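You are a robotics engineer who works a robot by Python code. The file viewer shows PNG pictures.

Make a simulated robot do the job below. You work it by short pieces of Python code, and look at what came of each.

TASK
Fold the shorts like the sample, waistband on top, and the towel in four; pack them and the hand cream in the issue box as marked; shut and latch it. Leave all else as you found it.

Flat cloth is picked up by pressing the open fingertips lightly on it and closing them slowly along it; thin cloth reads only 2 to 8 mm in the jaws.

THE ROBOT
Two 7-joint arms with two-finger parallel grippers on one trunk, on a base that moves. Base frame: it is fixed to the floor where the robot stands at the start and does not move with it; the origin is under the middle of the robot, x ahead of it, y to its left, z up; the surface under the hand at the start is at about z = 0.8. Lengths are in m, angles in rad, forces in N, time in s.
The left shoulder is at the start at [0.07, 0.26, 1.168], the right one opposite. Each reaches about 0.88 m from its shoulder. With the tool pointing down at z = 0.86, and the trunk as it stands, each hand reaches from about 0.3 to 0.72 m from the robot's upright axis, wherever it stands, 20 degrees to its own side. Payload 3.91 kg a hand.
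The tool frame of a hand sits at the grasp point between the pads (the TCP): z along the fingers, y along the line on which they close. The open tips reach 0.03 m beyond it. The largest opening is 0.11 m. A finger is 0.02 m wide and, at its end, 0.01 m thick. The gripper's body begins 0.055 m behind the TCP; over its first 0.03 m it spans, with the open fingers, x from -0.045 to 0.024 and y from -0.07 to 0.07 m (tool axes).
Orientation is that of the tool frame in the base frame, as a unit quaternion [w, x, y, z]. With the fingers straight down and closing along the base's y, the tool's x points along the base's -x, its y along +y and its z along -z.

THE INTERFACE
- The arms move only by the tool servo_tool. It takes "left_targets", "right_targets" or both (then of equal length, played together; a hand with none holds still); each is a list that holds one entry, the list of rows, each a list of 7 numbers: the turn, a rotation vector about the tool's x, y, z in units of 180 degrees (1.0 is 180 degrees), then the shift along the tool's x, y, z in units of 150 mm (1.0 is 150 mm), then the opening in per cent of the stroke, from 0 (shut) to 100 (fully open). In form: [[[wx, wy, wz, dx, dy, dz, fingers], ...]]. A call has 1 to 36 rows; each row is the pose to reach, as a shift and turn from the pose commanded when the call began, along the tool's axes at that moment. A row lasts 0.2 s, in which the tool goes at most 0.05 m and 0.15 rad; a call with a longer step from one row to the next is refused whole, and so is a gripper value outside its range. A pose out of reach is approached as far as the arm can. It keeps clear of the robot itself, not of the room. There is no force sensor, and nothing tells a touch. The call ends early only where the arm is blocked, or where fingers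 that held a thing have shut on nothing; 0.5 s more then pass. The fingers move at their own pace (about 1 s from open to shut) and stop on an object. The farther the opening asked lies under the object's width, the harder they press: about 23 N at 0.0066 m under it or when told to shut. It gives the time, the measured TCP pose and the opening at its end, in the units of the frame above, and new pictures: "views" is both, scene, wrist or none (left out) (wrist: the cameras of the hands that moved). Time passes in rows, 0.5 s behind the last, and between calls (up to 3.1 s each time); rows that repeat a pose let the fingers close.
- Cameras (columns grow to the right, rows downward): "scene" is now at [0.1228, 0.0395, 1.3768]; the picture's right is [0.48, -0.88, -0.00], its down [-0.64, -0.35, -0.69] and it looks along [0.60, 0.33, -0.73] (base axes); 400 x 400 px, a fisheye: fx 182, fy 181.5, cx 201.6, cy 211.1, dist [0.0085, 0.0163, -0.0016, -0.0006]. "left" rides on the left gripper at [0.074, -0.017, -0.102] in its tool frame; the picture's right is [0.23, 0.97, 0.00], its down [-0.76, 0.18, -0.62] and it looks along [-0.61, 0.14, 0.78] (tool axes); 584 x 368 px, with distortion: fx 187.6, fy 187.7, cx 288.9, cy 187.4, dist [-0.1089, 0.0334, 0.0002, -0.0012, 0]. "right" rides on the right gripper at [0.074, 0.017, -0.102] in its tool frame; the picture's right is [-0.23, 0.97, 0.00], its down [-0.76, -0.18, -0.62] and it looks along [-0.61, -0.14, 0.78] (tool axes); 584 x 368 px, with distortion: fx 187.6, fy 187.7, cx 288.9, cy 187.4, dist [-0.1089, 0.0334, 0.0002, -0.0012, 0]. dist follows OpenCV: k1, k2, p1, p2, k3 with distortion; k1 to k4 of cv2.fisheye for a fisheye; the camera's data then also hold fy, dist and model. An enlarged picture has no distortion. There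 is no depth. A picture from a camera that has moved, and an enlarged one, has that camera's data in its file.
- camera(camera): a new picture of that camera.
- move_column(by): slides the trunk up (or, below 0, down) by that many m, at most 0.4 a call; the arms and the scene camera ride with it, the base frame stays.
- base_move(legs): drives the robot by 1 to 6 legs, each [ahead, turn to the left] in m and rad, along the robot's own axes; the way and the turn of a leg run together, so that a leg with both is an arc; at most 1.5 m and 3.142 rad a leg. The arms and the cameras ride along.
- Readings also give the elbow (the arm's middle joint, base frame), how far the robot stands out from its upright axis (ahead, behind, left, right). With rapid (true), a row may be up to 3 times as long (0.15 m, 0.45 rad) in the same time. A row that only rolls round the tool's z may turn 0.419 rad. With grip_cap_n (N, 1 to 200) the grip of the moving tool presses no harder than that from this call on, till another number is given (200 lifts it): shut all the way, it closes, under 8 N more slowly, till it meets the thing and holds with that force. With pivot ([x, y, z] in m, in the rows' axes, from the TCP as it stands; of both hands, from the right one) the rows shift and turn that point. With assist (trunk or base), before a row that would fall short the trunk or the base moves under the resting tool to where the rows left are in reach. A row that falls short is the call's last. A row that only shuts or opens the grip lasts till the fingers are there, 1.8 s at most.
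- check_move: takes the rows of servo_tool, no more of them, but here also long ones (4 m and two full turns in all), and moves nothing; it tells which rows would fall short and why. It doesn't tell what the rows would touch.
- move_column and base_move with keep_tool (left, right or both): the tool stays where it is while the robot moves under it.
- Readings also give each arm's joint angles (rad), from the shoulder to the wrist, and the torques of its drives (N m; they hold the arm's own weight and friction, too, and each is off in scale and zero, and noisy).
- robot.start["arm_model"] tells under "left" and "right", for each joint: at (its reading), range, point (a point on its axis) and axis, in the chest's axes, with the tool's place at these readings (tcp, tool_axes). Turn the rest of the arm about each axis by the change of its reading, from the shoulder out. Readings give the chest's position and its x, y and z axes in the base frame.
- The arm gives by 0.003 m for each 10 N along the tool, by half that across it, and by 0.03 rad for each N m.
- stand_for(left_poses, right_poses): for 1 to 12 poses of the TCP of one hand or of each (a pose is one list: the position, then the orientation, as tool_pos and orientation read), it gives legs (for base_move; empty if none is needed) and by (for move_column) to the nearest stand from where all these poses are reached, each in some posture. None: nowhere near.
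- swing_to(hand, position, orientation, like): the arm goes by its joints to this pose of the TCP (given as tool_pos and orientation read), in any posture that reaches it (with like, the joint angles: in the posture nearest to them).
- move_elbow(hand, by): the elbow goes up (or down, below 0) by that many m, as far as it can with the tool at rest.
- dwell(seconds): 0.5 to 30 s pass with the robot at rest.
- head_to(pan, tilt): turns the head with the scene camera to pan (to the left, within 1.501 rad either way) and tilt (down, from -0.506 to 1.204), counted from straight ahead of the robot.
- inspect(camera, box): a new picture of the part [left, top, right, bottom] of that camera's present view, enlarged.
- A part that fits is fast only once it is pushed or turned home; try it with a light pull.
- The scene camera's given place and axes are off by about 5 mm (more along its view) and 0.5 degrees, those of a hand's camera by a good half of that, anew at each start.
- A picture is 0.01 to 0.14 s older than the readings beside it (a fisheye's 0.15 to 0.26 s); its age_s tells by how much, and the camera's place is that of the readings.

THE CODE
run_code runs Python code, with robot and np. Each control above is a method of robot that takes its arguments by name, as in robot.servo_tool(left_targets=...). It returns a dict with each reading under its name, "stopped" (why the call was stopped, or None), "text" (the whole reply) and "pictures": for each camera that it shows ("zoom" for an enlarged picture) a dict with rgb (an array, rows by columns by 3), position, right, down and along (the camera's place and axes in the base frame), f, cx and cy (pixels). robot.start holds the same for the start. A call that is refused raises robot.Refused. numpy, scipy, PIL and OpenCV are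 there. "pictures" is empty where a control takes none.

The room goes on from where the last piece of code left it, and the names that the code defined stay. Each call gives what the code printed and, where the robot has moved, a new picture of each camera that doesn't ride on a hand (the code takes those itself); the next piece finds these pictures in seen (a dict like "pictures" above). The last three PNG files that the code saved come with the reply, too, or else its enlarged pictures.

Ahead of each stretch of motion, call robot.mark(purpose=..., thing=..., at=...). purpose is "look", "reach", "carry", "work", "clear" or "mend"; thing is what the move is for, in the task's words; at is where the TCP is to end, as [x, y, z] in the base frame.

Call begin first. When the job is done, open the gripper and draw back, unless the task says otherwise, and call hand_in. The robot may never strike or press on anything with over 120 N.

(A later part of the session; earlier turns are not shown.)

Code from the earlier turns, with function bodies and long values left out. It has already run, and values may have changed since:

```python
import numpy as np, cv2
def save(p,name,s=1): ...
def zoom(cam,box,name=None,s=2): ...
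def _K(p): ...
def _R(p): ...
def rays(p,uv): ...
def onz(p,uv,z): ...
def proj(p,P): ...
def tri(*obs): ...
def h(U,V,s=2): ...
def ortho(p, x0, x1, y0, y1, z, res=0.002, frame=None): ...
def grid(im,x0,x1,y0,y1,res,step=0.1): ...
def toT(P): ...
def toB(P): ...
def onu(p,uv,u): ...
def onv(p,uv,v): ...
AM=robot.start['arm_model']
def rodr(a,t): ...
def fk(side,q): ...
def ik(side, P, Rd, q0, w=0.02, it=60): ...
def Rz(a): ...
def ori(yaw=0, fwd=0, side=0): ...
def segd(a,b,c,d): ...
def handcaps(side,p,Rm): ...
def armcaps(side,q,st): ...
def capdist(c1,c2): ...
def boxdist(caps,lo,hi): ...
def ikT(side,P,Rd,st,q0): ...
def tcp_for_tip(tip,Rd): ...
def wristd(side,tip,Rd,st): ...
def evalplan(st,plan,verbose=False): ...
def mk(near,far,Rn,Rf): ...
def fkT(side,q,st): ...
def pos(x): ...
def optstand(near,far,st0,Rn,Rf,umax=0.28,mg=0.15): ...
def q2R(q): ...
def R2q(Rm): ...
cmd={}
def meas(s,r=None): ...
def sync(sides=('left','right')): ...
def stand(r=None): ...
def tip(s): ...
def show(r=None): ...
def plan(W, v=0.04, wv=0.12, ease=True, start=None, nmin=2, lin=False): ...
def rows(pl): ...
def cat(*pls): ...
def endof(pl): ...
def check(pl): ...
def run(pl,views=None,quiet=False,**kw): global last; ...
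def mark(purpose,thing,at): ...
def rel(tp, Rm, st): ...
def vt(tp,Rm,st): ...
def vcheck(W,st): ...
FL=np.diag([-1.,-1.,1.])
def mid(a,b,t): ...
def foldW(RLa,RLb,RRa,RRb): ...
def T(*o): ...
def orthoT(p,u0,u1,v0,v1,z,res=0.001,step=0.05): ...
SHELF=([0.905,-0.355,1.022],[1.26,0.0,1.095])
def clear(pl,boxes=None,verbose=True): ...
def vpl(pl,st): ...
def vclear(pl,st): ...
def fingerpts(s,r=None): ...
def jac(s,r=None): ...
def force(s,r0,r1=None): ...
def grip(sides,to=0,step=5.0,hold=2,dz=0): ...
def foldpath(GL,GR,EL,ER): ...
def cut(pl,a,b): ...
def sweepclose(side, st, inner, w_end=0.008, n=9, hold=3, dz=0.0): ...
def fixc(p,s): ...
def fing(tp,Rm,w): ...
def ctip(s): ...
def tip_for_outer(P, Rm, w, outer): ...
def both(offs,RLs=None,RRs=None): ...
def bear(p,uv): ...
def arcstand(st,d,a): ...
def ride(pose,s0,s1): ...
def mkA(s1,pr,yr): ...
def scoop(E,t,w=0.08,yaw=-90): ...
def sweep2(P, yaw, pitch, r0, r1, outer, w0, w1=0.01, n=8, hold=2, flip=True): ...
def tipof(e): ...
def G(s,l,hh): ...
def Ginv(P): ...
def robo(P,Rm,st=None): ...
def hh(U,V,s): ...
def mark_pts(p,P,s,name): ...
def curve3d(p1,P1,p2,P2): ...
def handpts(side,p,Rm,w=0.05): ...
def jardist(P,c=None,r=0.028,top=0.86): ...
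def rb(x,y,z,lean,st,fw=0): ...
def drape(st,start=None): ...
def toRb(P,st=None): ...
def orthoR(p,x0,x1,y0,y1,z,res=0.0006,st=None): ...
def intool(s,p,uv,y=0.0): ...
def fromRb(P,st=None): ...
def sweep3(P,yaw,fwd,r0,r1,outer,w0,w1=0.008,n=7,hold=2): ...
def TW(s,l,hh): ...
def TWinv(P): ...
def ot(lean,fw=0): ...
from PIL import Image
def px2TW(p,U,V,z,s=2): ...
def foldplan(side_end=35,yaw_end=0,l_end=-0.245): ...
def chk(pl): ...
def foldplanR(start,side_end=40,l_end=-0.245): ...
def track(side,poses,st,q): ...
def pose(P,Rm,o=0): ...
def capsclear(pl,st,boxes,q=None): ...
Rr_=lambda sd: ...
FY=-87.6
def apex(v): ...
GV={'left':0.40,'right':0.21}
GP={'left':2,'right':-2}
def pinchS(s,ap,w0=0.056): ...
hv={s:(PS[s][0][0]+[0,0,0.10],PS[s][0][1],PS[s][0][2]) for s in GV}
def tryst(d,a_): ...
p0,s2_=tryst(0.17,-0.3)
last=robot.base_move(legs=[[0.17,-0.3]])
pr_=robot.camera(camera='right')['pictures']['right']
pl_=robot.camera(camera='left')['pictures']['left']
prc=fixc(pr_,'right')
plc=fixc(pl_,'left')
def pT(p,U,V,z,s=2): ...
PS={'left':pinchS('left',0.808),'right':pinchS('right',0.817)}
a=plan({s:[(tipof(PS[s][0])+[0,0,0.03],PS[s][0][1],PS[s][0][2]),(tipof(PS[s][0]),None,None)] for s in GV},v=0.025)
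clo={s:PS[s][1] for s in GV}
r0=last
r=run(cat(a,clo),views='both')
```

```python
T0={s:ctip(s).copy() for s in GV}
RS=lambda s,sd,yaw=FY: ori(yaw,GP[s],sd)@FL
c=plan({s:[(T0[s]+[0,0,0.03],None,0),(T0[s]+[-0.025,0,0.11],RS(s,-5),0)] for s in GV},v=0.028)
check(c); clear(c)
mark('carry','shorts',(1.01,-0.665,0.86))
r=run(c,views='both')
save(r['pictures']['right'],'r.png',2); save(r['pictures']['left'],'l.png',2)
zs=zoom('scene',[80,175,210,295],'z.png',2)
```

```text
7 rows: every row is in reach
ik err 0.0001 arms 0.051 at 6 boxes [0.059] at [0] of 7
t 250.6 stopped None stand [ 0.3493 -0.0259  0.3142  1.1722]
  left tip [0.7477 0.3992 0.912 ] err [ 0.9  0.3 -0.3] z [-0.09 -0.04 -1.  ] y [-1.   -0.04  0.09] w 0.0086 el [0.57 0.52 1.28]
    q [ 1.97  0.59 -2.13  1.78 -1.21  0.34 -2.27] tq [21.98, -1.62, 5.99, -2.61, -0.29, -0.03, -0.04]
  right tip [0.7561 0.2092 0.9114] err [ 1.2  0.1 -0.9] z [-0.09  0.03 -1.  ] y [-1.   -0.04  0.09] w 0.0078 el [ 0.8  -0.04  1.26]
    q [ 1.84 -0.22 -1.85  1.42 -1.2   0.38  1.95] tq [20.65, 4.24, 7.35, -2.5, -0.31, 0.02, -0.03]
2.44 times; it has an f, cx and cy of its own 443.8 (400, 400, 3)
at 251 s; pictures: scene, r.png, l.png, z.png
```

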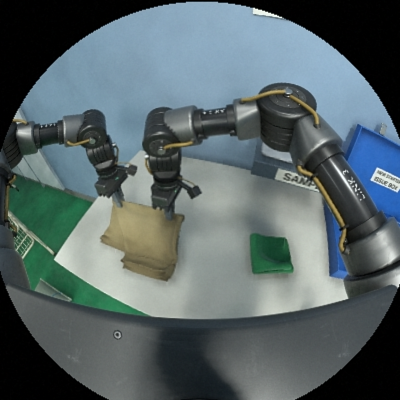

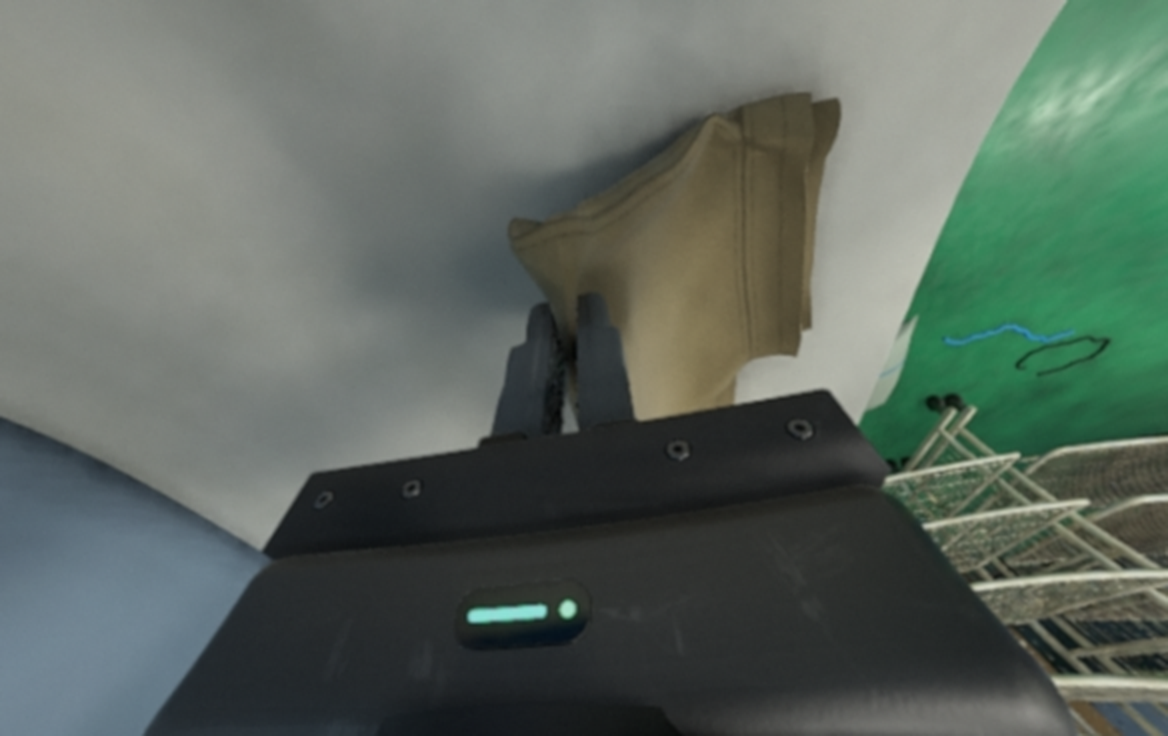

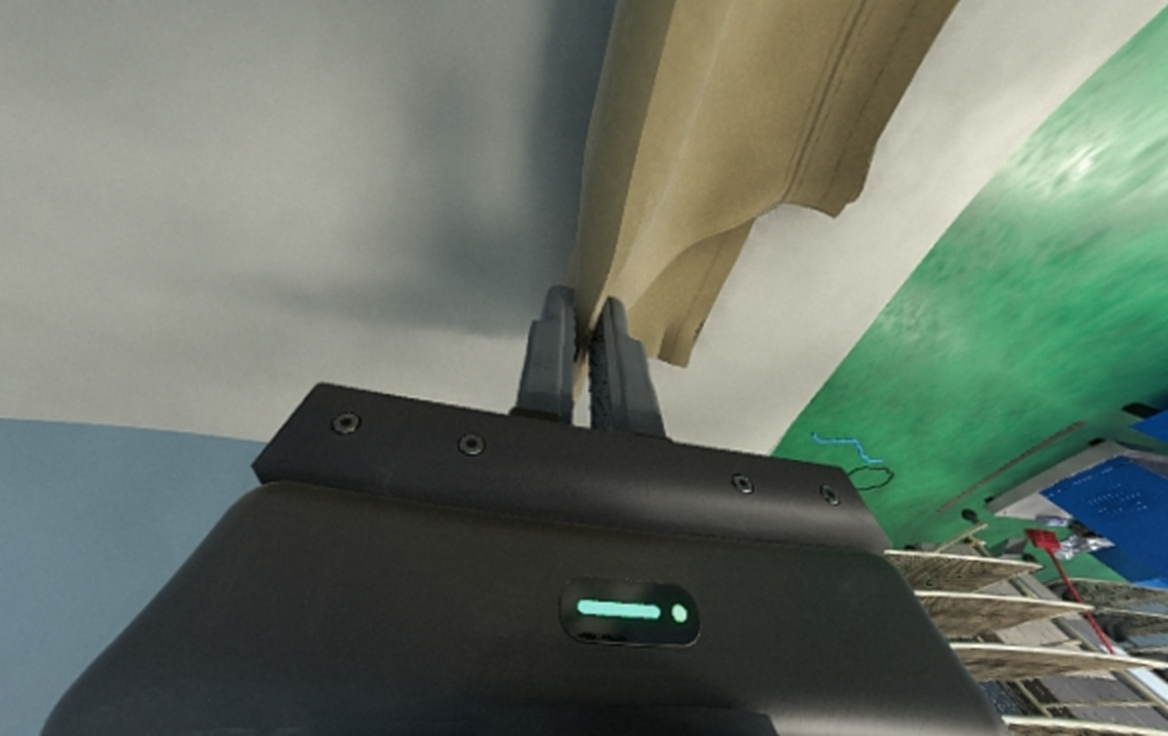

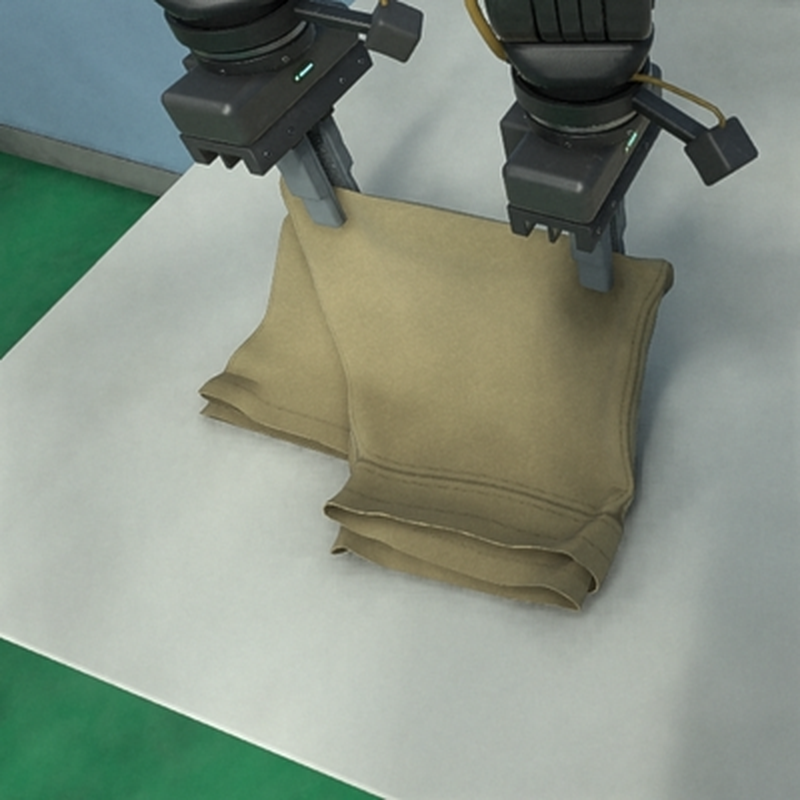

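```python
z1=zoom('right',[240,70,360,170],'z1.png',2)
z2=zoom('scene',[155,200,200,265],'z2.png',2)
```

```text
3.49 times; it has an f, cx and cy of its own 654.4 (372, 584, 3)
5.87 times; it has an f, cx and cy of its own 1067.8 (400, 400, 3)
at 251 s; pictures: z1.png, z2.png
```

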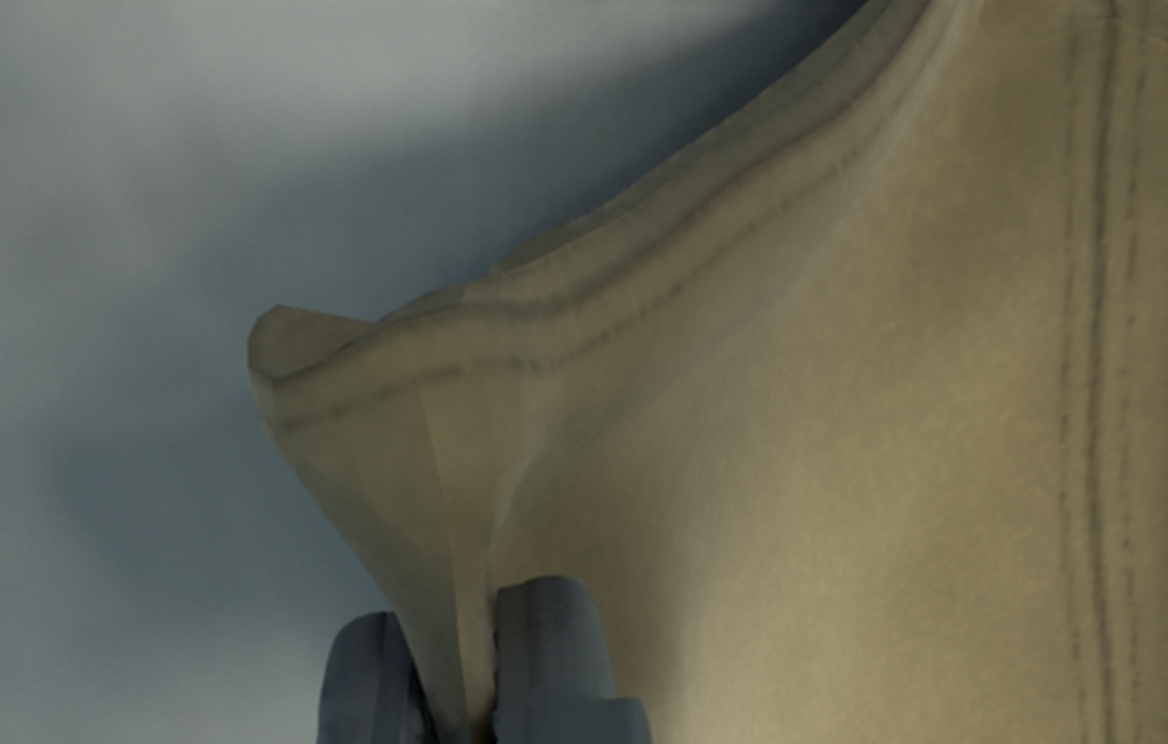

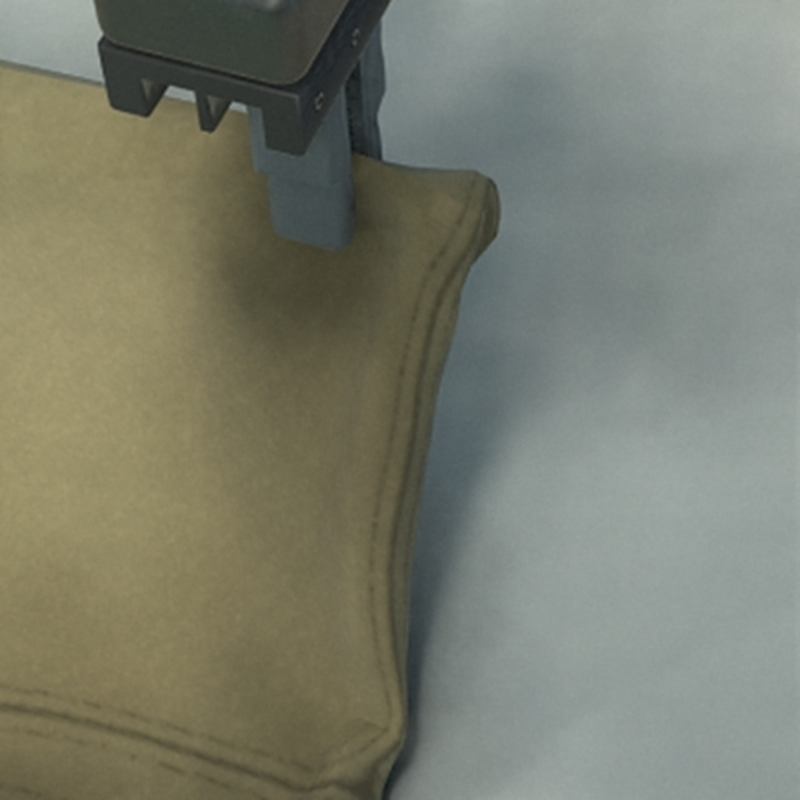

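```python
SB=np.array([0.35,-0.66,0.3,1.171]); sN=stand()
BV={'left':-0.485,'right':-0.675}
car={s:ride(pose((0.73,BV[s],1.135),RS(s,15,-90)),SB,sN) for s in GV}
for s in GV: print(s,tipof(car[s]).round(3))
c=plan({s:[(T0[s]+[-0.065,0,0.19],RS(s,4),0),(T0[s]+[-0.095,-0.01,0.265],RS(s,10),0),(T0[s]*0.6+0.4*tipof(car[s])+[-0.06,0,0.18],RS(s,14),0),(tipof(car[s]),car[s][1],0)] for s in GV},v=0.032)
print([tipof(x).round(3) for x in c['right'][::3]])
check(c); clear(c)
```

```text
left [0.727 0.154 1.136]
right [ 0.73  -0.036  1.136]
[array([0.751, 0.209, 0.919]), array([0.714, 0.209, 0.994]), array([0.685, 0.194, 1.076]), array([0.699, 0.113, 1.115]), array([0.717, 0.025, 1.132]), array([ 0.73 , -0.036,  1.136])]
16 rows: every row is in reach
ik err 0.0002 arms 0.051 at 15 boxes [0.131] at [0] of 16
at 251 s; pictures: scene
```

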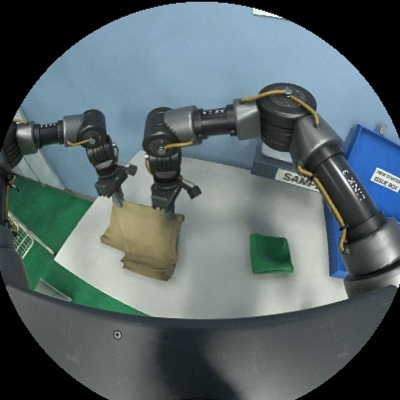

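```python
c=plan({s:[(T0[s]+[-0.065,0,0.19],RS(s,4),0),(T0[s]+[-0.095,-0.01,0.27],RS(s,10),0)] for s in GV},v=0.032)
r=run(c,views='both')
save(r['pictures']['right'],'r.png',2); save(r['pictures']['left'],'l.png',2)
zs=zoom('scene',[40,130,220,300],'z.png',2)
```

```text
t 252.9 stopped None stand [ 0.3495 -0.0261  0.3142  1.1725]
  left tip [0.678  0.3892 1.0717] err [ 1.4  0.1 -0.6] z [ 0.17 -0.03 -0.99] y [-0.99 -0.04 -0.16] w 0.0084 el [0.44 0.55 1.38]
    q [ 2.44  0.82 -2.05  2.23 -1.25  0.43 -2.04] tq [14.84, -5.62, 5.55, -4.31, -0.12, -0.32, -0.02]
  right tip [0.6864 0.1991 1.071 ] err [ 1.5 -0.1 -1.4] z [ 0.17  0.05 -0.98] y [-0.98 -0.04 -0.17] w 0.0078 el [ 0.7  -0.05  1.42]
    q [ 2.34 -0.28 -1.71  1.71 -1.18  0.52  2.31] tq [14.54, 9.62, 5.59, -4.28, -0.71, -0.03, -0.03]
1.52 times; it has an f, cx and cy of its own 275.8 (400, 400, 3)
at 254 s; pictures: scene, r.png, l.png, z.png
```

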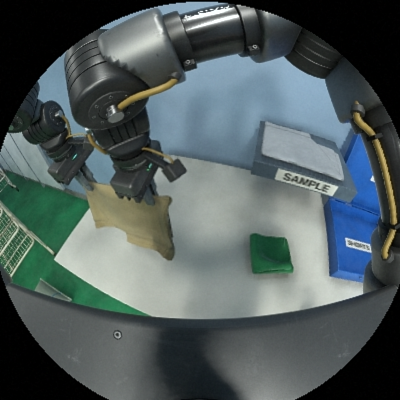

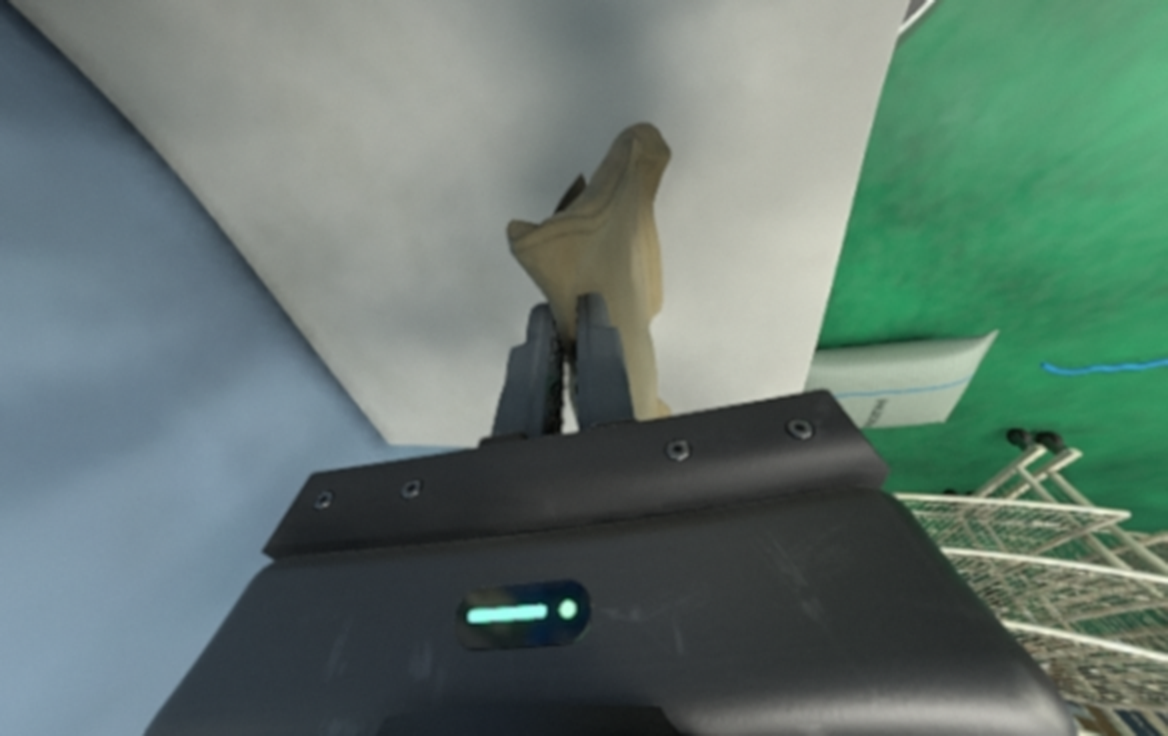

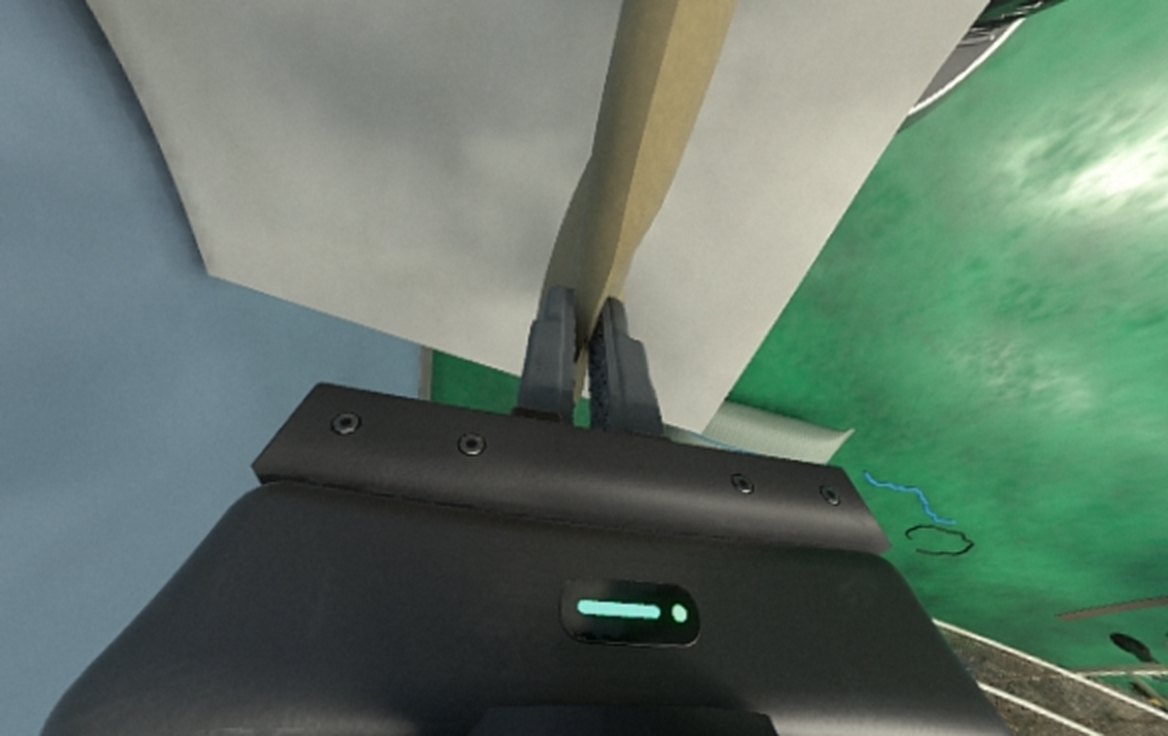

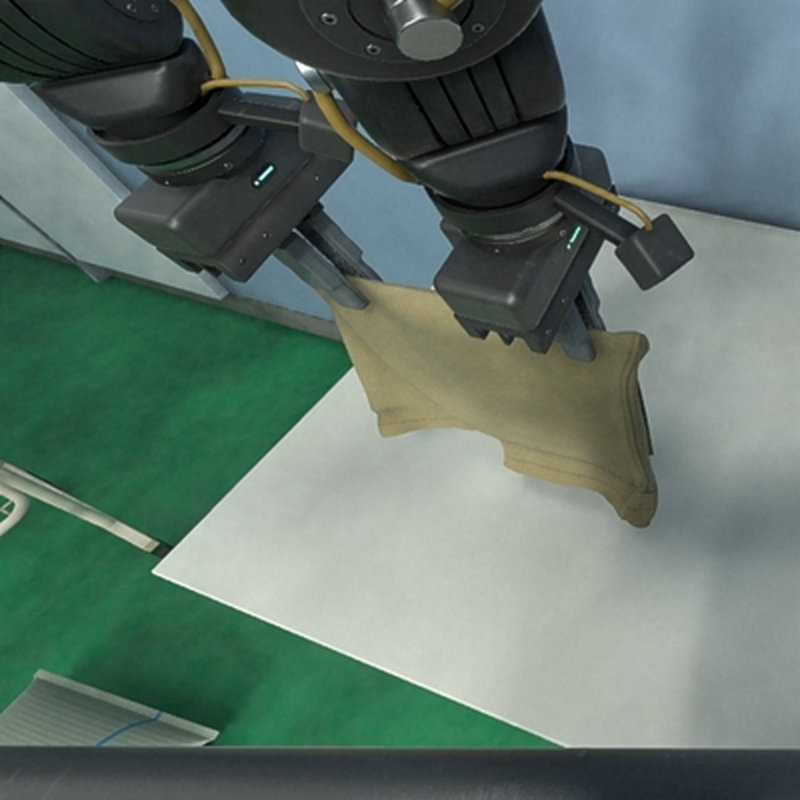

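```python
from scipy.optimize import least_squares
sN=stand()
car={s:ride(pose((0.73,BV[s],1.135),RS(s,15,-90)),SB,sN) for s in GV}
c=plan({s:[(ctip(s)*0.6+0.4*tipof(car[s])+[0,0,0.02],RS(s,14),0),(tipof(car[s]),car[s][1],0)] for s in GV},v=0.032)
check(c)
def legs_for(x): return [[-0.16,1.1],[x[0],0],[0.08,SB[2]-sN[2]-1.1],[x[1],0]]
def endst(L,st):
    for d,a_ in L: st=arcstand(st,d,a_)
    return st
x=least_squares(lambda x:(endst(legs_for(x),sN)-SB)[:2],[-0.6,0.15]).x; L=legs_for(x); print(L)
st=sN
for d,a_ in L: st=arcstand(st,d,a_); print(st.round(3))
mark('carry','shorts',(1.01,-0.675,0.86))
run(c)
print({k:v for k,v in last.items() if 'stand' in k or 'out' in k})
```

```text
10 rows: every row is in reach
[[-0.16, 1.1], [np.float64(-0.6289752699189318), 0], [0.08, np.float64(-1.114231170347612)], [np.float64(0.1545069346178068), 0]]
[ 0.251 -0.142  1.414  1.172]
[ 0.153 -0.763  1.414  1.172]
[ 0.202 -0.706  0.3    1.172]
[ 0.35  -0.66   0.3    1.172]
t 259.9 stopped None stand [ 0.3489 -0.0261  0.3143  1.172 ]
  left tip [0.7282 0.1537 1.136 ] err [ 1.3 -0.6 -0.5] z [ 0.26 -0.03 -0.97] y [-0.97 -0.02 -0.26] w 0.0084 el [0.54 0.38 1.46]
    q [ 2.47  0.25 -1.76  2.12 -1.09  0.49 -1.47] tq [15.04, 3.76, 4.26, -5.44, -0.16, -0.51, -0.04]
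  right tip [ 0.7306 -0.0358  1.136 ] err [ 0.8 -0.1 -0.6] z [ 0.26  0.04 -0.96] y [-0.96 -0.01 -0.26] w 0.0078 el [ 0.72 -0.28  1.48]
    q [ 2.55  0.34 -1.67  2.37 -1.2   0.58  2.39] tq [11.69, 1.23, 4.3, -5.59, -0.78, -0.11, -0.05]
{"left joints allow a turn about the tool's z of": [1.571, -4.363], "right joints allow a turn about the tool's z of": [0.524, -5.411], 'stands out': [0.46, 0.28, 0.4, 0.43]}
at 260 s; pictures: scene
```

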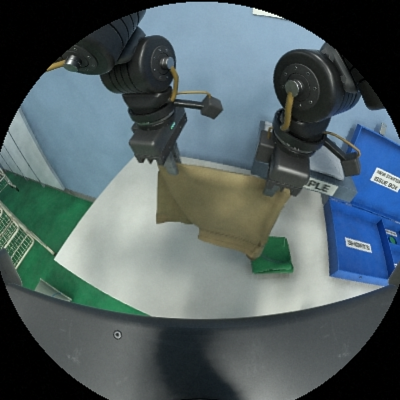

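```python
last=robot.base_move(legs=[[float(a),float(b)] for a,b in L[:3]]); sync(); show()
ps=last['pictures']['scene']
Image.fromarray(ps['rgb']).resize((1000,1000),Image.LANCZOS).save('s.png')
pr_=robot.camera(camera='right')['pictures']['right']; pl_=robot.camera(camera='left')['pictures']['left']
save(pr_,'r.png',2); save(pl_,'l.png',2)
```

```text
t 270.5 stopped None stand [ 0.1974 -0.7036  0.2771  1.172 ]
  left tip [ 0.5831 -0.5376  1.1359] err [0. 0. 0.] z [ 0.26 -0.04 -0.97] y [-0.97  0.02 -0.26] w 0.0081 el [ 0.4  -0.3   1.46]
    q [ 2.47  0.26 -1.76  2.12 -1.09  0.49 -1.48] tq [15.63, 3.49, 4.22, -5.61, -0.15, -0.34, 0.05]
  right tip [ 0.5785 -0.7272  1.1359] err [0. 0. 0.] z [ 0.26  0.03 -0.96] y [-0.97  0.02 -0.26] w 0.0076 el [ 0.56 -0.97  1.48]
    q [ 2.55  0.34 -1.67  2.37 -1.2   0.58  2.39] tq [11.72, 1.32, 4.46, -4.87, -0.65, -0.24, 0.04]
at 272 s; pictures: scene, s.png, r.png, l.png
```

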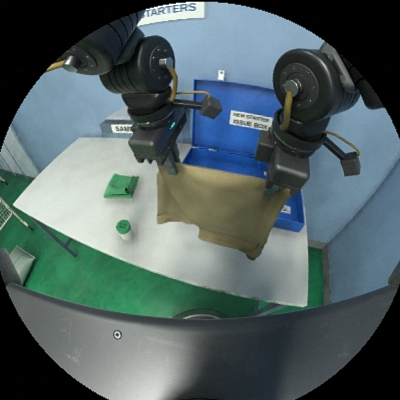

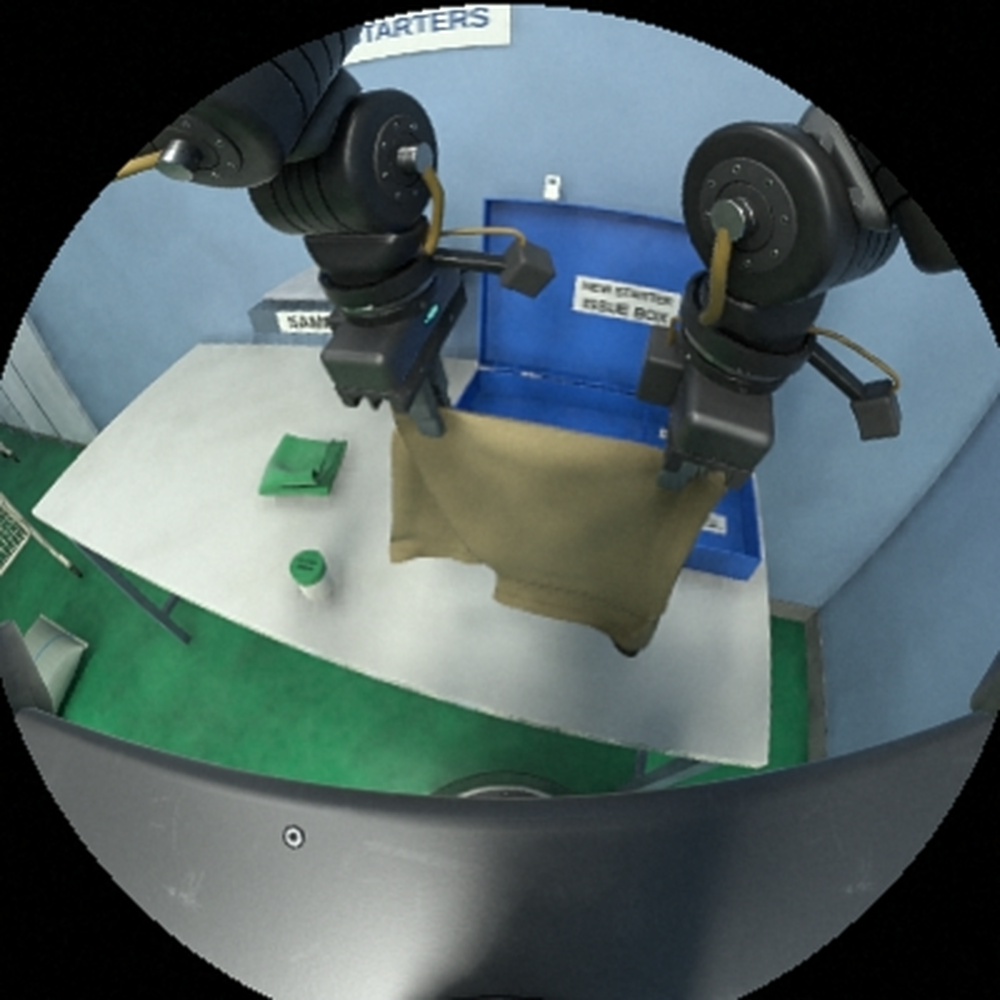

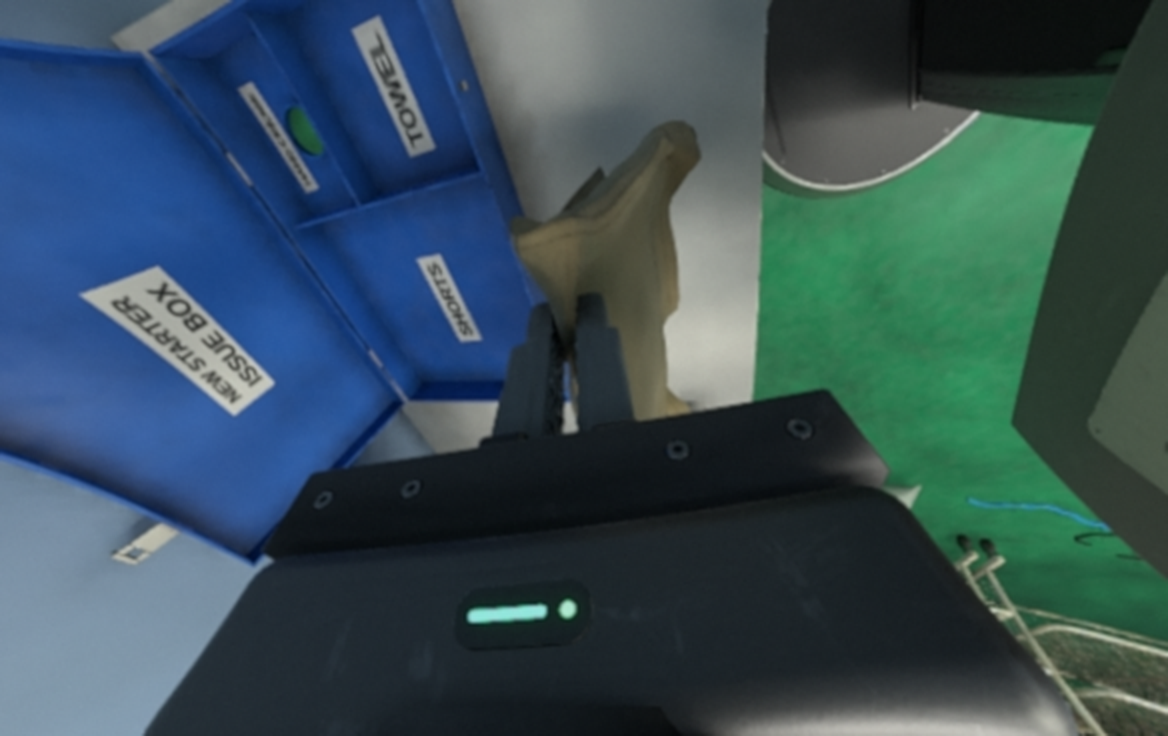

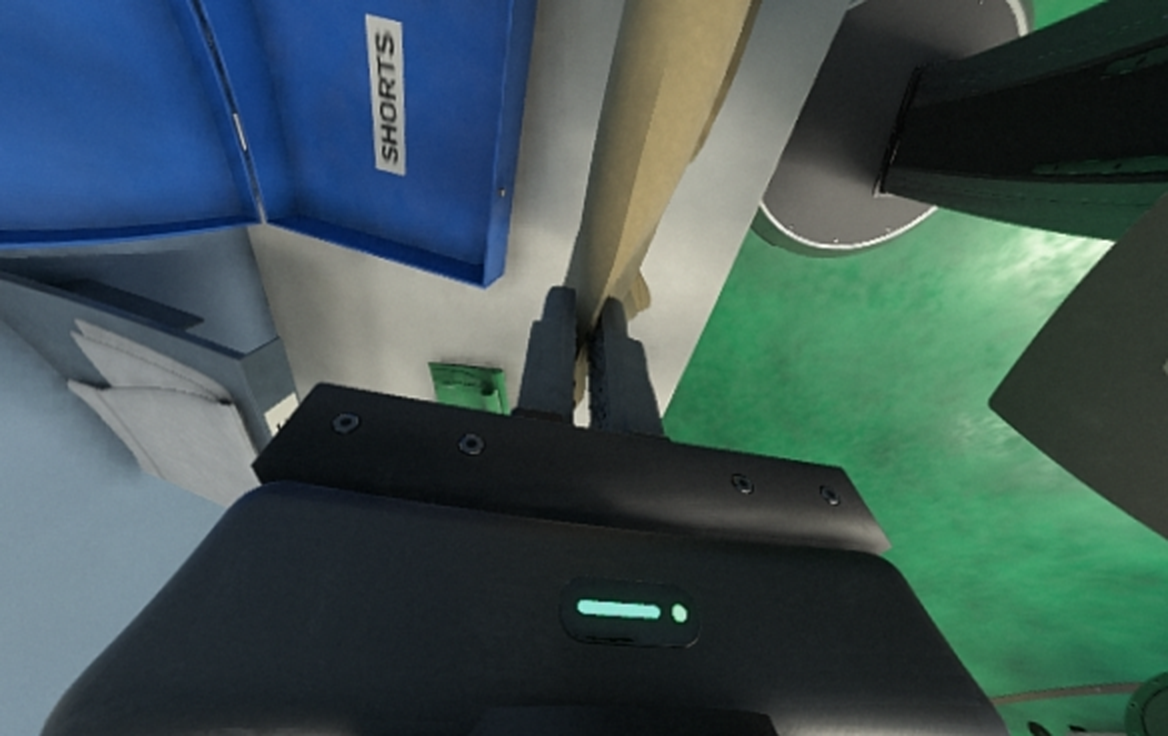

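```python
prc=fixc(pr_,'right'); plc=fixc(pl_,'left')
def TT(*o):
    X,e=T(*o); return X.round(4),np.round(e,4)
try:
    print('hingeL',TT((plc,h(265,222)),(prc,h(403,401)),(ps,h(479,364,2.5))))
    print('lidTL',TT((prc,h(253,565)),(ps,h(485,200,2.5))))
    print('lab',TT((plc,h(376,173)),(prc,h(460,343))),TT((plc,h(405,176)),(prc,h(482,340))),TT((plc,h(365,14)),(prc,h(416,259))))
except Exception as e: print(e)
for z_ in (0.86,0.864,0.87):
    print(z_,'FL',pT(plc,484,287,z_),'BL',pT(plc,265,222,z_),pT(prc,403,401,z_),'divF',pT(prc,480,173,z_),'divB',pT(prc,298,226,z_),'BR',pT(prc,146,54,z_),'front',pT(plc,516,2,z_),pT(prc,420,2,z_))
print('floor',pT(plc,504,273,0.80),pT(prc,412,398,0.803),pT(prc,425,381,0.803))
print('shelf',pT(plc,243,357,1.085),pT(plc,279,337,1.025))
```

```text
hingeL (array([ 1.1054, -0.394 ,  0.8661]), array([0.0092, 0.0034, 0.0099]))
lidTL (array([ 1.1736, -0.388 ,  1.2055]), array([0.0016, 0.0016]))
lab (array([ 0.9464, -0.4881,  0.8095]), array([0.002, 0.002])) (array([ 0.8963, -0.4944,  0.8143]), array([0.0005, 0.0005])) (array([ 0.9399, -0.6515,  0.8149]), array([0.0008, 0.0008]))
0.86 FL [ 0.7523 -0.3962  0.86  ] BL [ 1.0988 -0.3972  0.86  ] [ 1.1157 -0.3909  0.86  ] divF [ 0.7569 -0.7476  0.86  ] divB [ 1.0704 -0.748   0.86  ] BR [ 1.1047 -0.9453  0.86  ] front [ 0.7461 -0.6779  0.86  ] [ 0.752  -0.8924  0.86  ]
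0.864 FL [ 0.7505 -0.3982  0.864 ] BL [ 1.0936 -0.3992  0.864 ] [ 1.1097 -0.395   0.864 ] divF [ 0.7545 -0.7482  0.864 ] divB [ 1.0649 -0.7486  0.864 ] BR [ 1.0988 -0.9438  0.864 ] front [ 0.7443 -0.6771  0.864 ] [ 0.7497 -0.8915  0.864 ]
0.87 FL [ 0.7478 -0.4013  0.87  ] BL [ 1.0859 -0.4022  0.87  ] [ 1.1008 -0.4013  0.87  ] divF [ 0.751  -0.7491  0.87  ] divB [ 1.0566 -0.7495  0.87  ] BR [ 1.09   -0.9417  0.87  ] front [ 0.7417 -0.6761  0.87  ] [ 0.7463 -0.8901  0.87  ]
floor [ 0.7512 -0.3959  0.8   ] [ 1.1664 -0.3414  0.803 ] [ 1.0951 -0.3925  0.803 ]
shelf [ 0.8759 -0.3778  1.085 ] [ 0.9073 -0.356   1.025 ]
at 272 s; pictures: none, as the robot has not moved
```

```python
zs=zoom('scene',[145,145,305,275],'z.png',2)
im=None
```

```text
2.19 times; it has an f, cx and cy of its own 398.7 (400, 400, 3)
at 274 s; pictures: z.png
```

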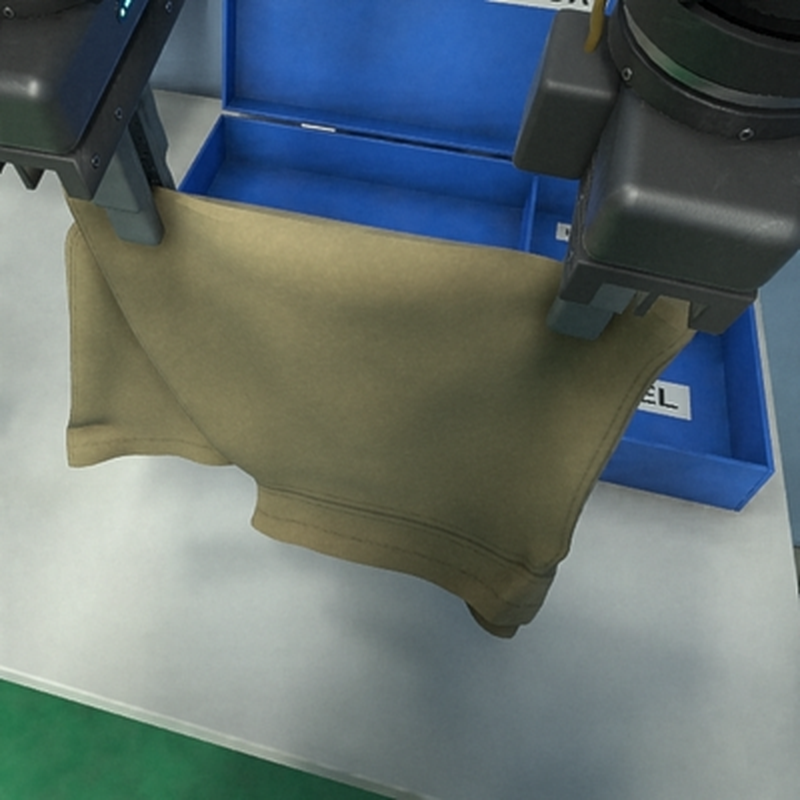

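```python
for nm,uv in dict(hemL=(68,465),crotch=(66,235),waistL=(253,525),waistR=(515,636),waistR2=(555,575),foldR=(698,335),tipL=(140,242),tipR=(575,336)).items():
    print(nm,onu(zs,h(*uv),0.578).round(3),onu(zs,h(*uv),0.595).round(3))
print(TT((zs,h(515,636)),(prc,h(688,124))))
sN=stand(); sB=arcstand(sN,0.159,0.02); print(sB)
BV={'left':-0.487,'right':-0.677}
stB={s:ride((*cmd[s],0),sN,sB) for s in GV}
def lay(start,u_end=1.035):
    return plan({s:[((0.775,BV[s],1.10),RS(s,15,-90),0),((0.85,BV[s],1.02),RS(s,15,-90),0),((0.95,BV[s],0.915),RS(s,15,-90),0),((u_end,BV[s],0.835),RS(s,12,-90),0)] for s in GV},v=0.03,start=start)
c=lay(stB); print(chk(vpl(c,sB)))
LID=([1.105,-0.95,0.86],[1.25,-0.39,1.25])
q0={s:np.array(last[s+'_joint angles']) for s in AM}
o,qq=capsclear(c,sB,[SHELF,LID]); print(o.round(3)); print(qq)
```

```text
hemL [ 0.578 -0.453  0.921] [ 0.595 -0.439  0.891]
crotch [ 0.578 -0.497  1.13 ] [ 0.595 -0.486  1.114]
waistL [ 0.578 -0.585  0.902] [ 0.595 -0.579  0.871]
waistR [ 0.578 -0.774  0.839] [ 0.595 -0.781  0.804]
waistR2 [ 0.578 -0.775  0.933] [ 0.595 -0.782  0.904]
foldR [ 0.578 -0.773  1.142] [ 0.595 -0.78   1.127]
tipL [ 0.578 -0.535  1.135] [ 0.595 -0.526  1.119]
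tipR [ 0.578 -0.73   1.129] [ 0.595 -0.734  1.113]
(array([ 0.5363, -0.757 ,  0.9259]), array([0.0001, 0.0001]))
[ 0.3499 -0.6586  0.2971  1.172 ]
every row is in reach
[[0.    0.051 0.202 0.316]
 [0.    0.051 0.187 0.299]
 [0.    0.051 0.169 0.278]
 [0.    0.051 0.148 0.258]
 [0.    0.051 0.127 0.239]
 [0.    0.051 0.109 0.22 ]
 [0.    0.051 0.094 0.2  ]
 [0.    0.051 0.084 0.181]
 [0.    0.051 0.081 0.162]
 [0.    0.051 0.081 0.142]
 [0.    0.051 0.079 0.122]
 [0.    0.051 0.073 0.102]
 [0.    0.051 0.062 0.08 ]
 [0.    0.051 0.054 0.059]
 [0.    0.051 0.054 0.036]
 [0.    0.051 0.06  0.019]
 [0.004 0.052 0.058 0.013]]
{'left': array([ 1.6273, -0.3661, -2.5171,  0.5409, -0.7607,  0.6716, -2.1494]), 'right': array([ 1.7644,  0.3245, -2.1824,  1.3873, -0.9841,  0.0775,  1.3848])}
at 274 s; pictures: scene
```

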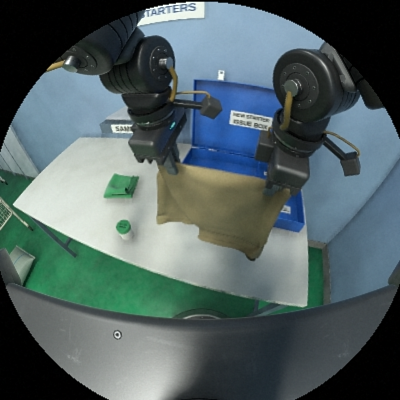

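```python
last=robot.base_move(legs=[[0.17,-0.025]]); sync(); show()
BV={'left':-0.489,'right':-0.679}
c=plan({s:[((0.755,BV[s],1.09),RS(s,15,-90),0),((0.84,BV[s],0.995),RS(s,15,-90),0)] for s in GV},v=0.03)
c2=plan({s:[((0.94,BV[s],0.905),RS(s,15,-90),0),((1.025,BV[s],0.838),RS(s,12,-90),0),((1.055,BV[s],0.838),RS(s,15,-90),30)] for s in GV},v=0.03,start=endof(c))
rr=check(cat(c,c2)); o=clear(cat(c,c2),[SHELF,LID])
if 'every row' in rr['text'] and o[:,2].min()>0.02:
    r=run(c,views='both')
    save(r['pictures']['right'],'r.png',2); save(r['pictures']['left'],'l.png',2)
    zs=zoom('scene',[130,130,320,290],'z.png',2)
```

```text
t 275.8 stopped None stand [ 0.3612 -0.6592  0.2517  1.172 ]
  left tip [ 0.751  -0.503   1.1363] err [0. 0. 0.] z [ 0.26 -0.05 -0.97] y [-0.97  0.05 -0.26] w 0.0081 el [ 0.58 -0.27  1.46]
    q [ 2.47  0.26 -1.76  2.12 -1.09  0.49 -1.48] tq [15.83, 3.33, 4.4, -5.32, -0.23, -0.43, 0.05]
  right tip [ 0.7416 -0.6925  1.1362] err [0. 0. 0.] z [ 0.26  0.02 -0.96] y [-0.96  0.05 -0.26] w 0.0073 el [ 0.72 -0.93  1.48]
    q [ 2.55  0.34 -1.67  2.37 -1.2   0.58  2.39] tq [11.45, 1.38, 4.77, -5.19, -0.59, -0.31, 0.05]
21 rows: every row is in reach
ik err 0.0002 arms 0.05 at 4 boxes [ 0.043 -0.001] at [17 20] of 21
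t 278.4 stopped None stand [ 0.3622 -0.6588  0.2516  1.172 ]
  left tip [ 0.8408 -0.4887  0.9945] err [ 0.9  0.4 -0.5] z [ 0.26 -0.04 -0.97] y [-0.97  0.   -0.26] w 0.0081 el [ 0.67 -0.28  1.36]
    q [ 2.14  0.16 -1.97  1.95 -1.04  0.15 -1.61] tq [20.8, 2.87, 5.62, -3.2, -0.2, -0.41, 0.05]
  right tip [ 0.8409 -0.6785  0.9946] err [ 0.9  0.6 -0.4] z [ 0.26  0.03 -0.97] y [-0.97  0.   -0.26] w 0.0073 el [ 0.82 -0.9   1.37]
    q [ 2.16  0.31 -1.92  2.24 -1.21  0.11  2.14] tq [18.28, 0.82, 6.47, -2.9, -0.63, -0.37, 0.03]
1.74 times; it has an f, cx and cy of its own 317.0 (400, 400, 3)
at 279 s; pictures: scene, r.png, l.png, z.png
```

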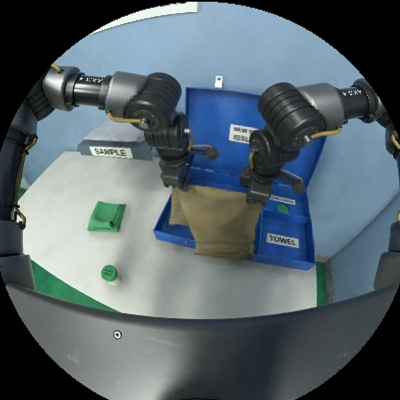

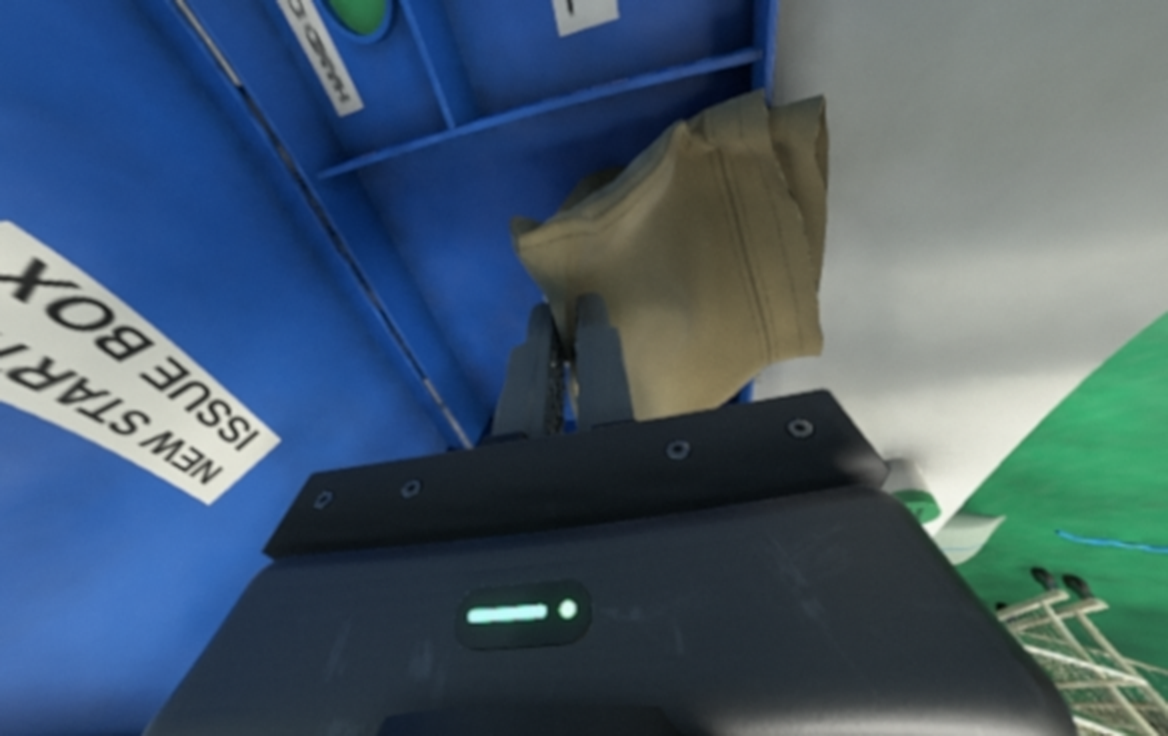

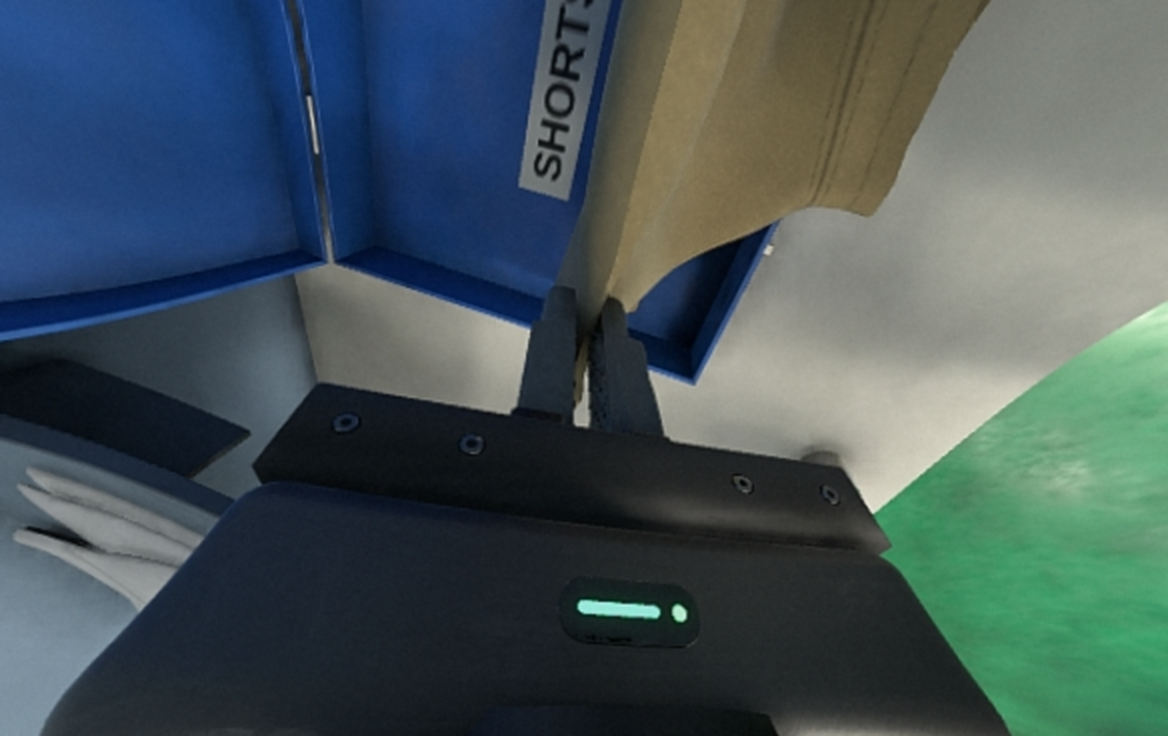

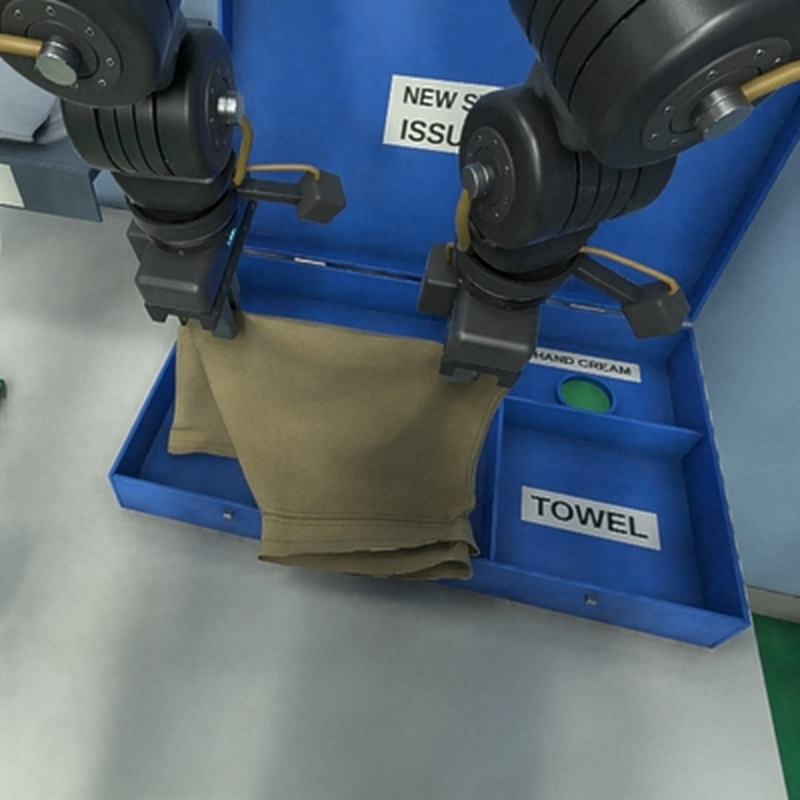

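```python
print(pT(zs,170,452,0.81),pT(zs,236,458,0.81))
c=plan({s:[((0.89,BV[s],0.965),None,0),((0.945,BV[s],0.92),None,0)] for s in GV},v=0.03)
r=run(c,views='both')
save(r['pictures']['right'],'r.png',2); save(r['pictures']['left'],'l.png',2)
zs=zoom('scene',[145,150,300,280],'z.png',2)
```

```text
[ 0.8261 -0.4155  0.81  ] [ 0.8364 -0.4862  0.81  ]
t 281.4 stopped None stand [ 0.3624 -0.6589  0.2516  1.1713]
  left tip [ 0.9459 -0.4892  0.9194] err [ 1.  -0.1 -0.6] z [ 0.25 -0.04 -0.97] y [-0.97  0.   -0.25] w 0.0081 el [ 0.72 -0.32  1.29]
    q [ 1.93  0.02 -2.1   1.48 -0.96  0.17 -1.9 ] tq [25.76, 3.53, 5.1, -3.96, 0.12, -0.34, 0.0]
  right tip [ 0.9452 -0.6779  0.9199] err [ 0.2  1.1 -0.1] z [ 0.26  0.04 -0.97] y [-0.97  0.   -0.26] w 0.0073 el [ 0.85 -0.9   1.3 ]
    q [ 1.96  0.34 -2.06  1.87 -1.14 -0.01  1.75] tq [22.25, 0.54, 7.27, -2.44, -0.3, -0.46, 0.03]
2.27 times; it has an f, cx and cy of its own 413.4 (400, 400, 3)
at 281 s; pictures: scene, r.png, l.png, z.png
```

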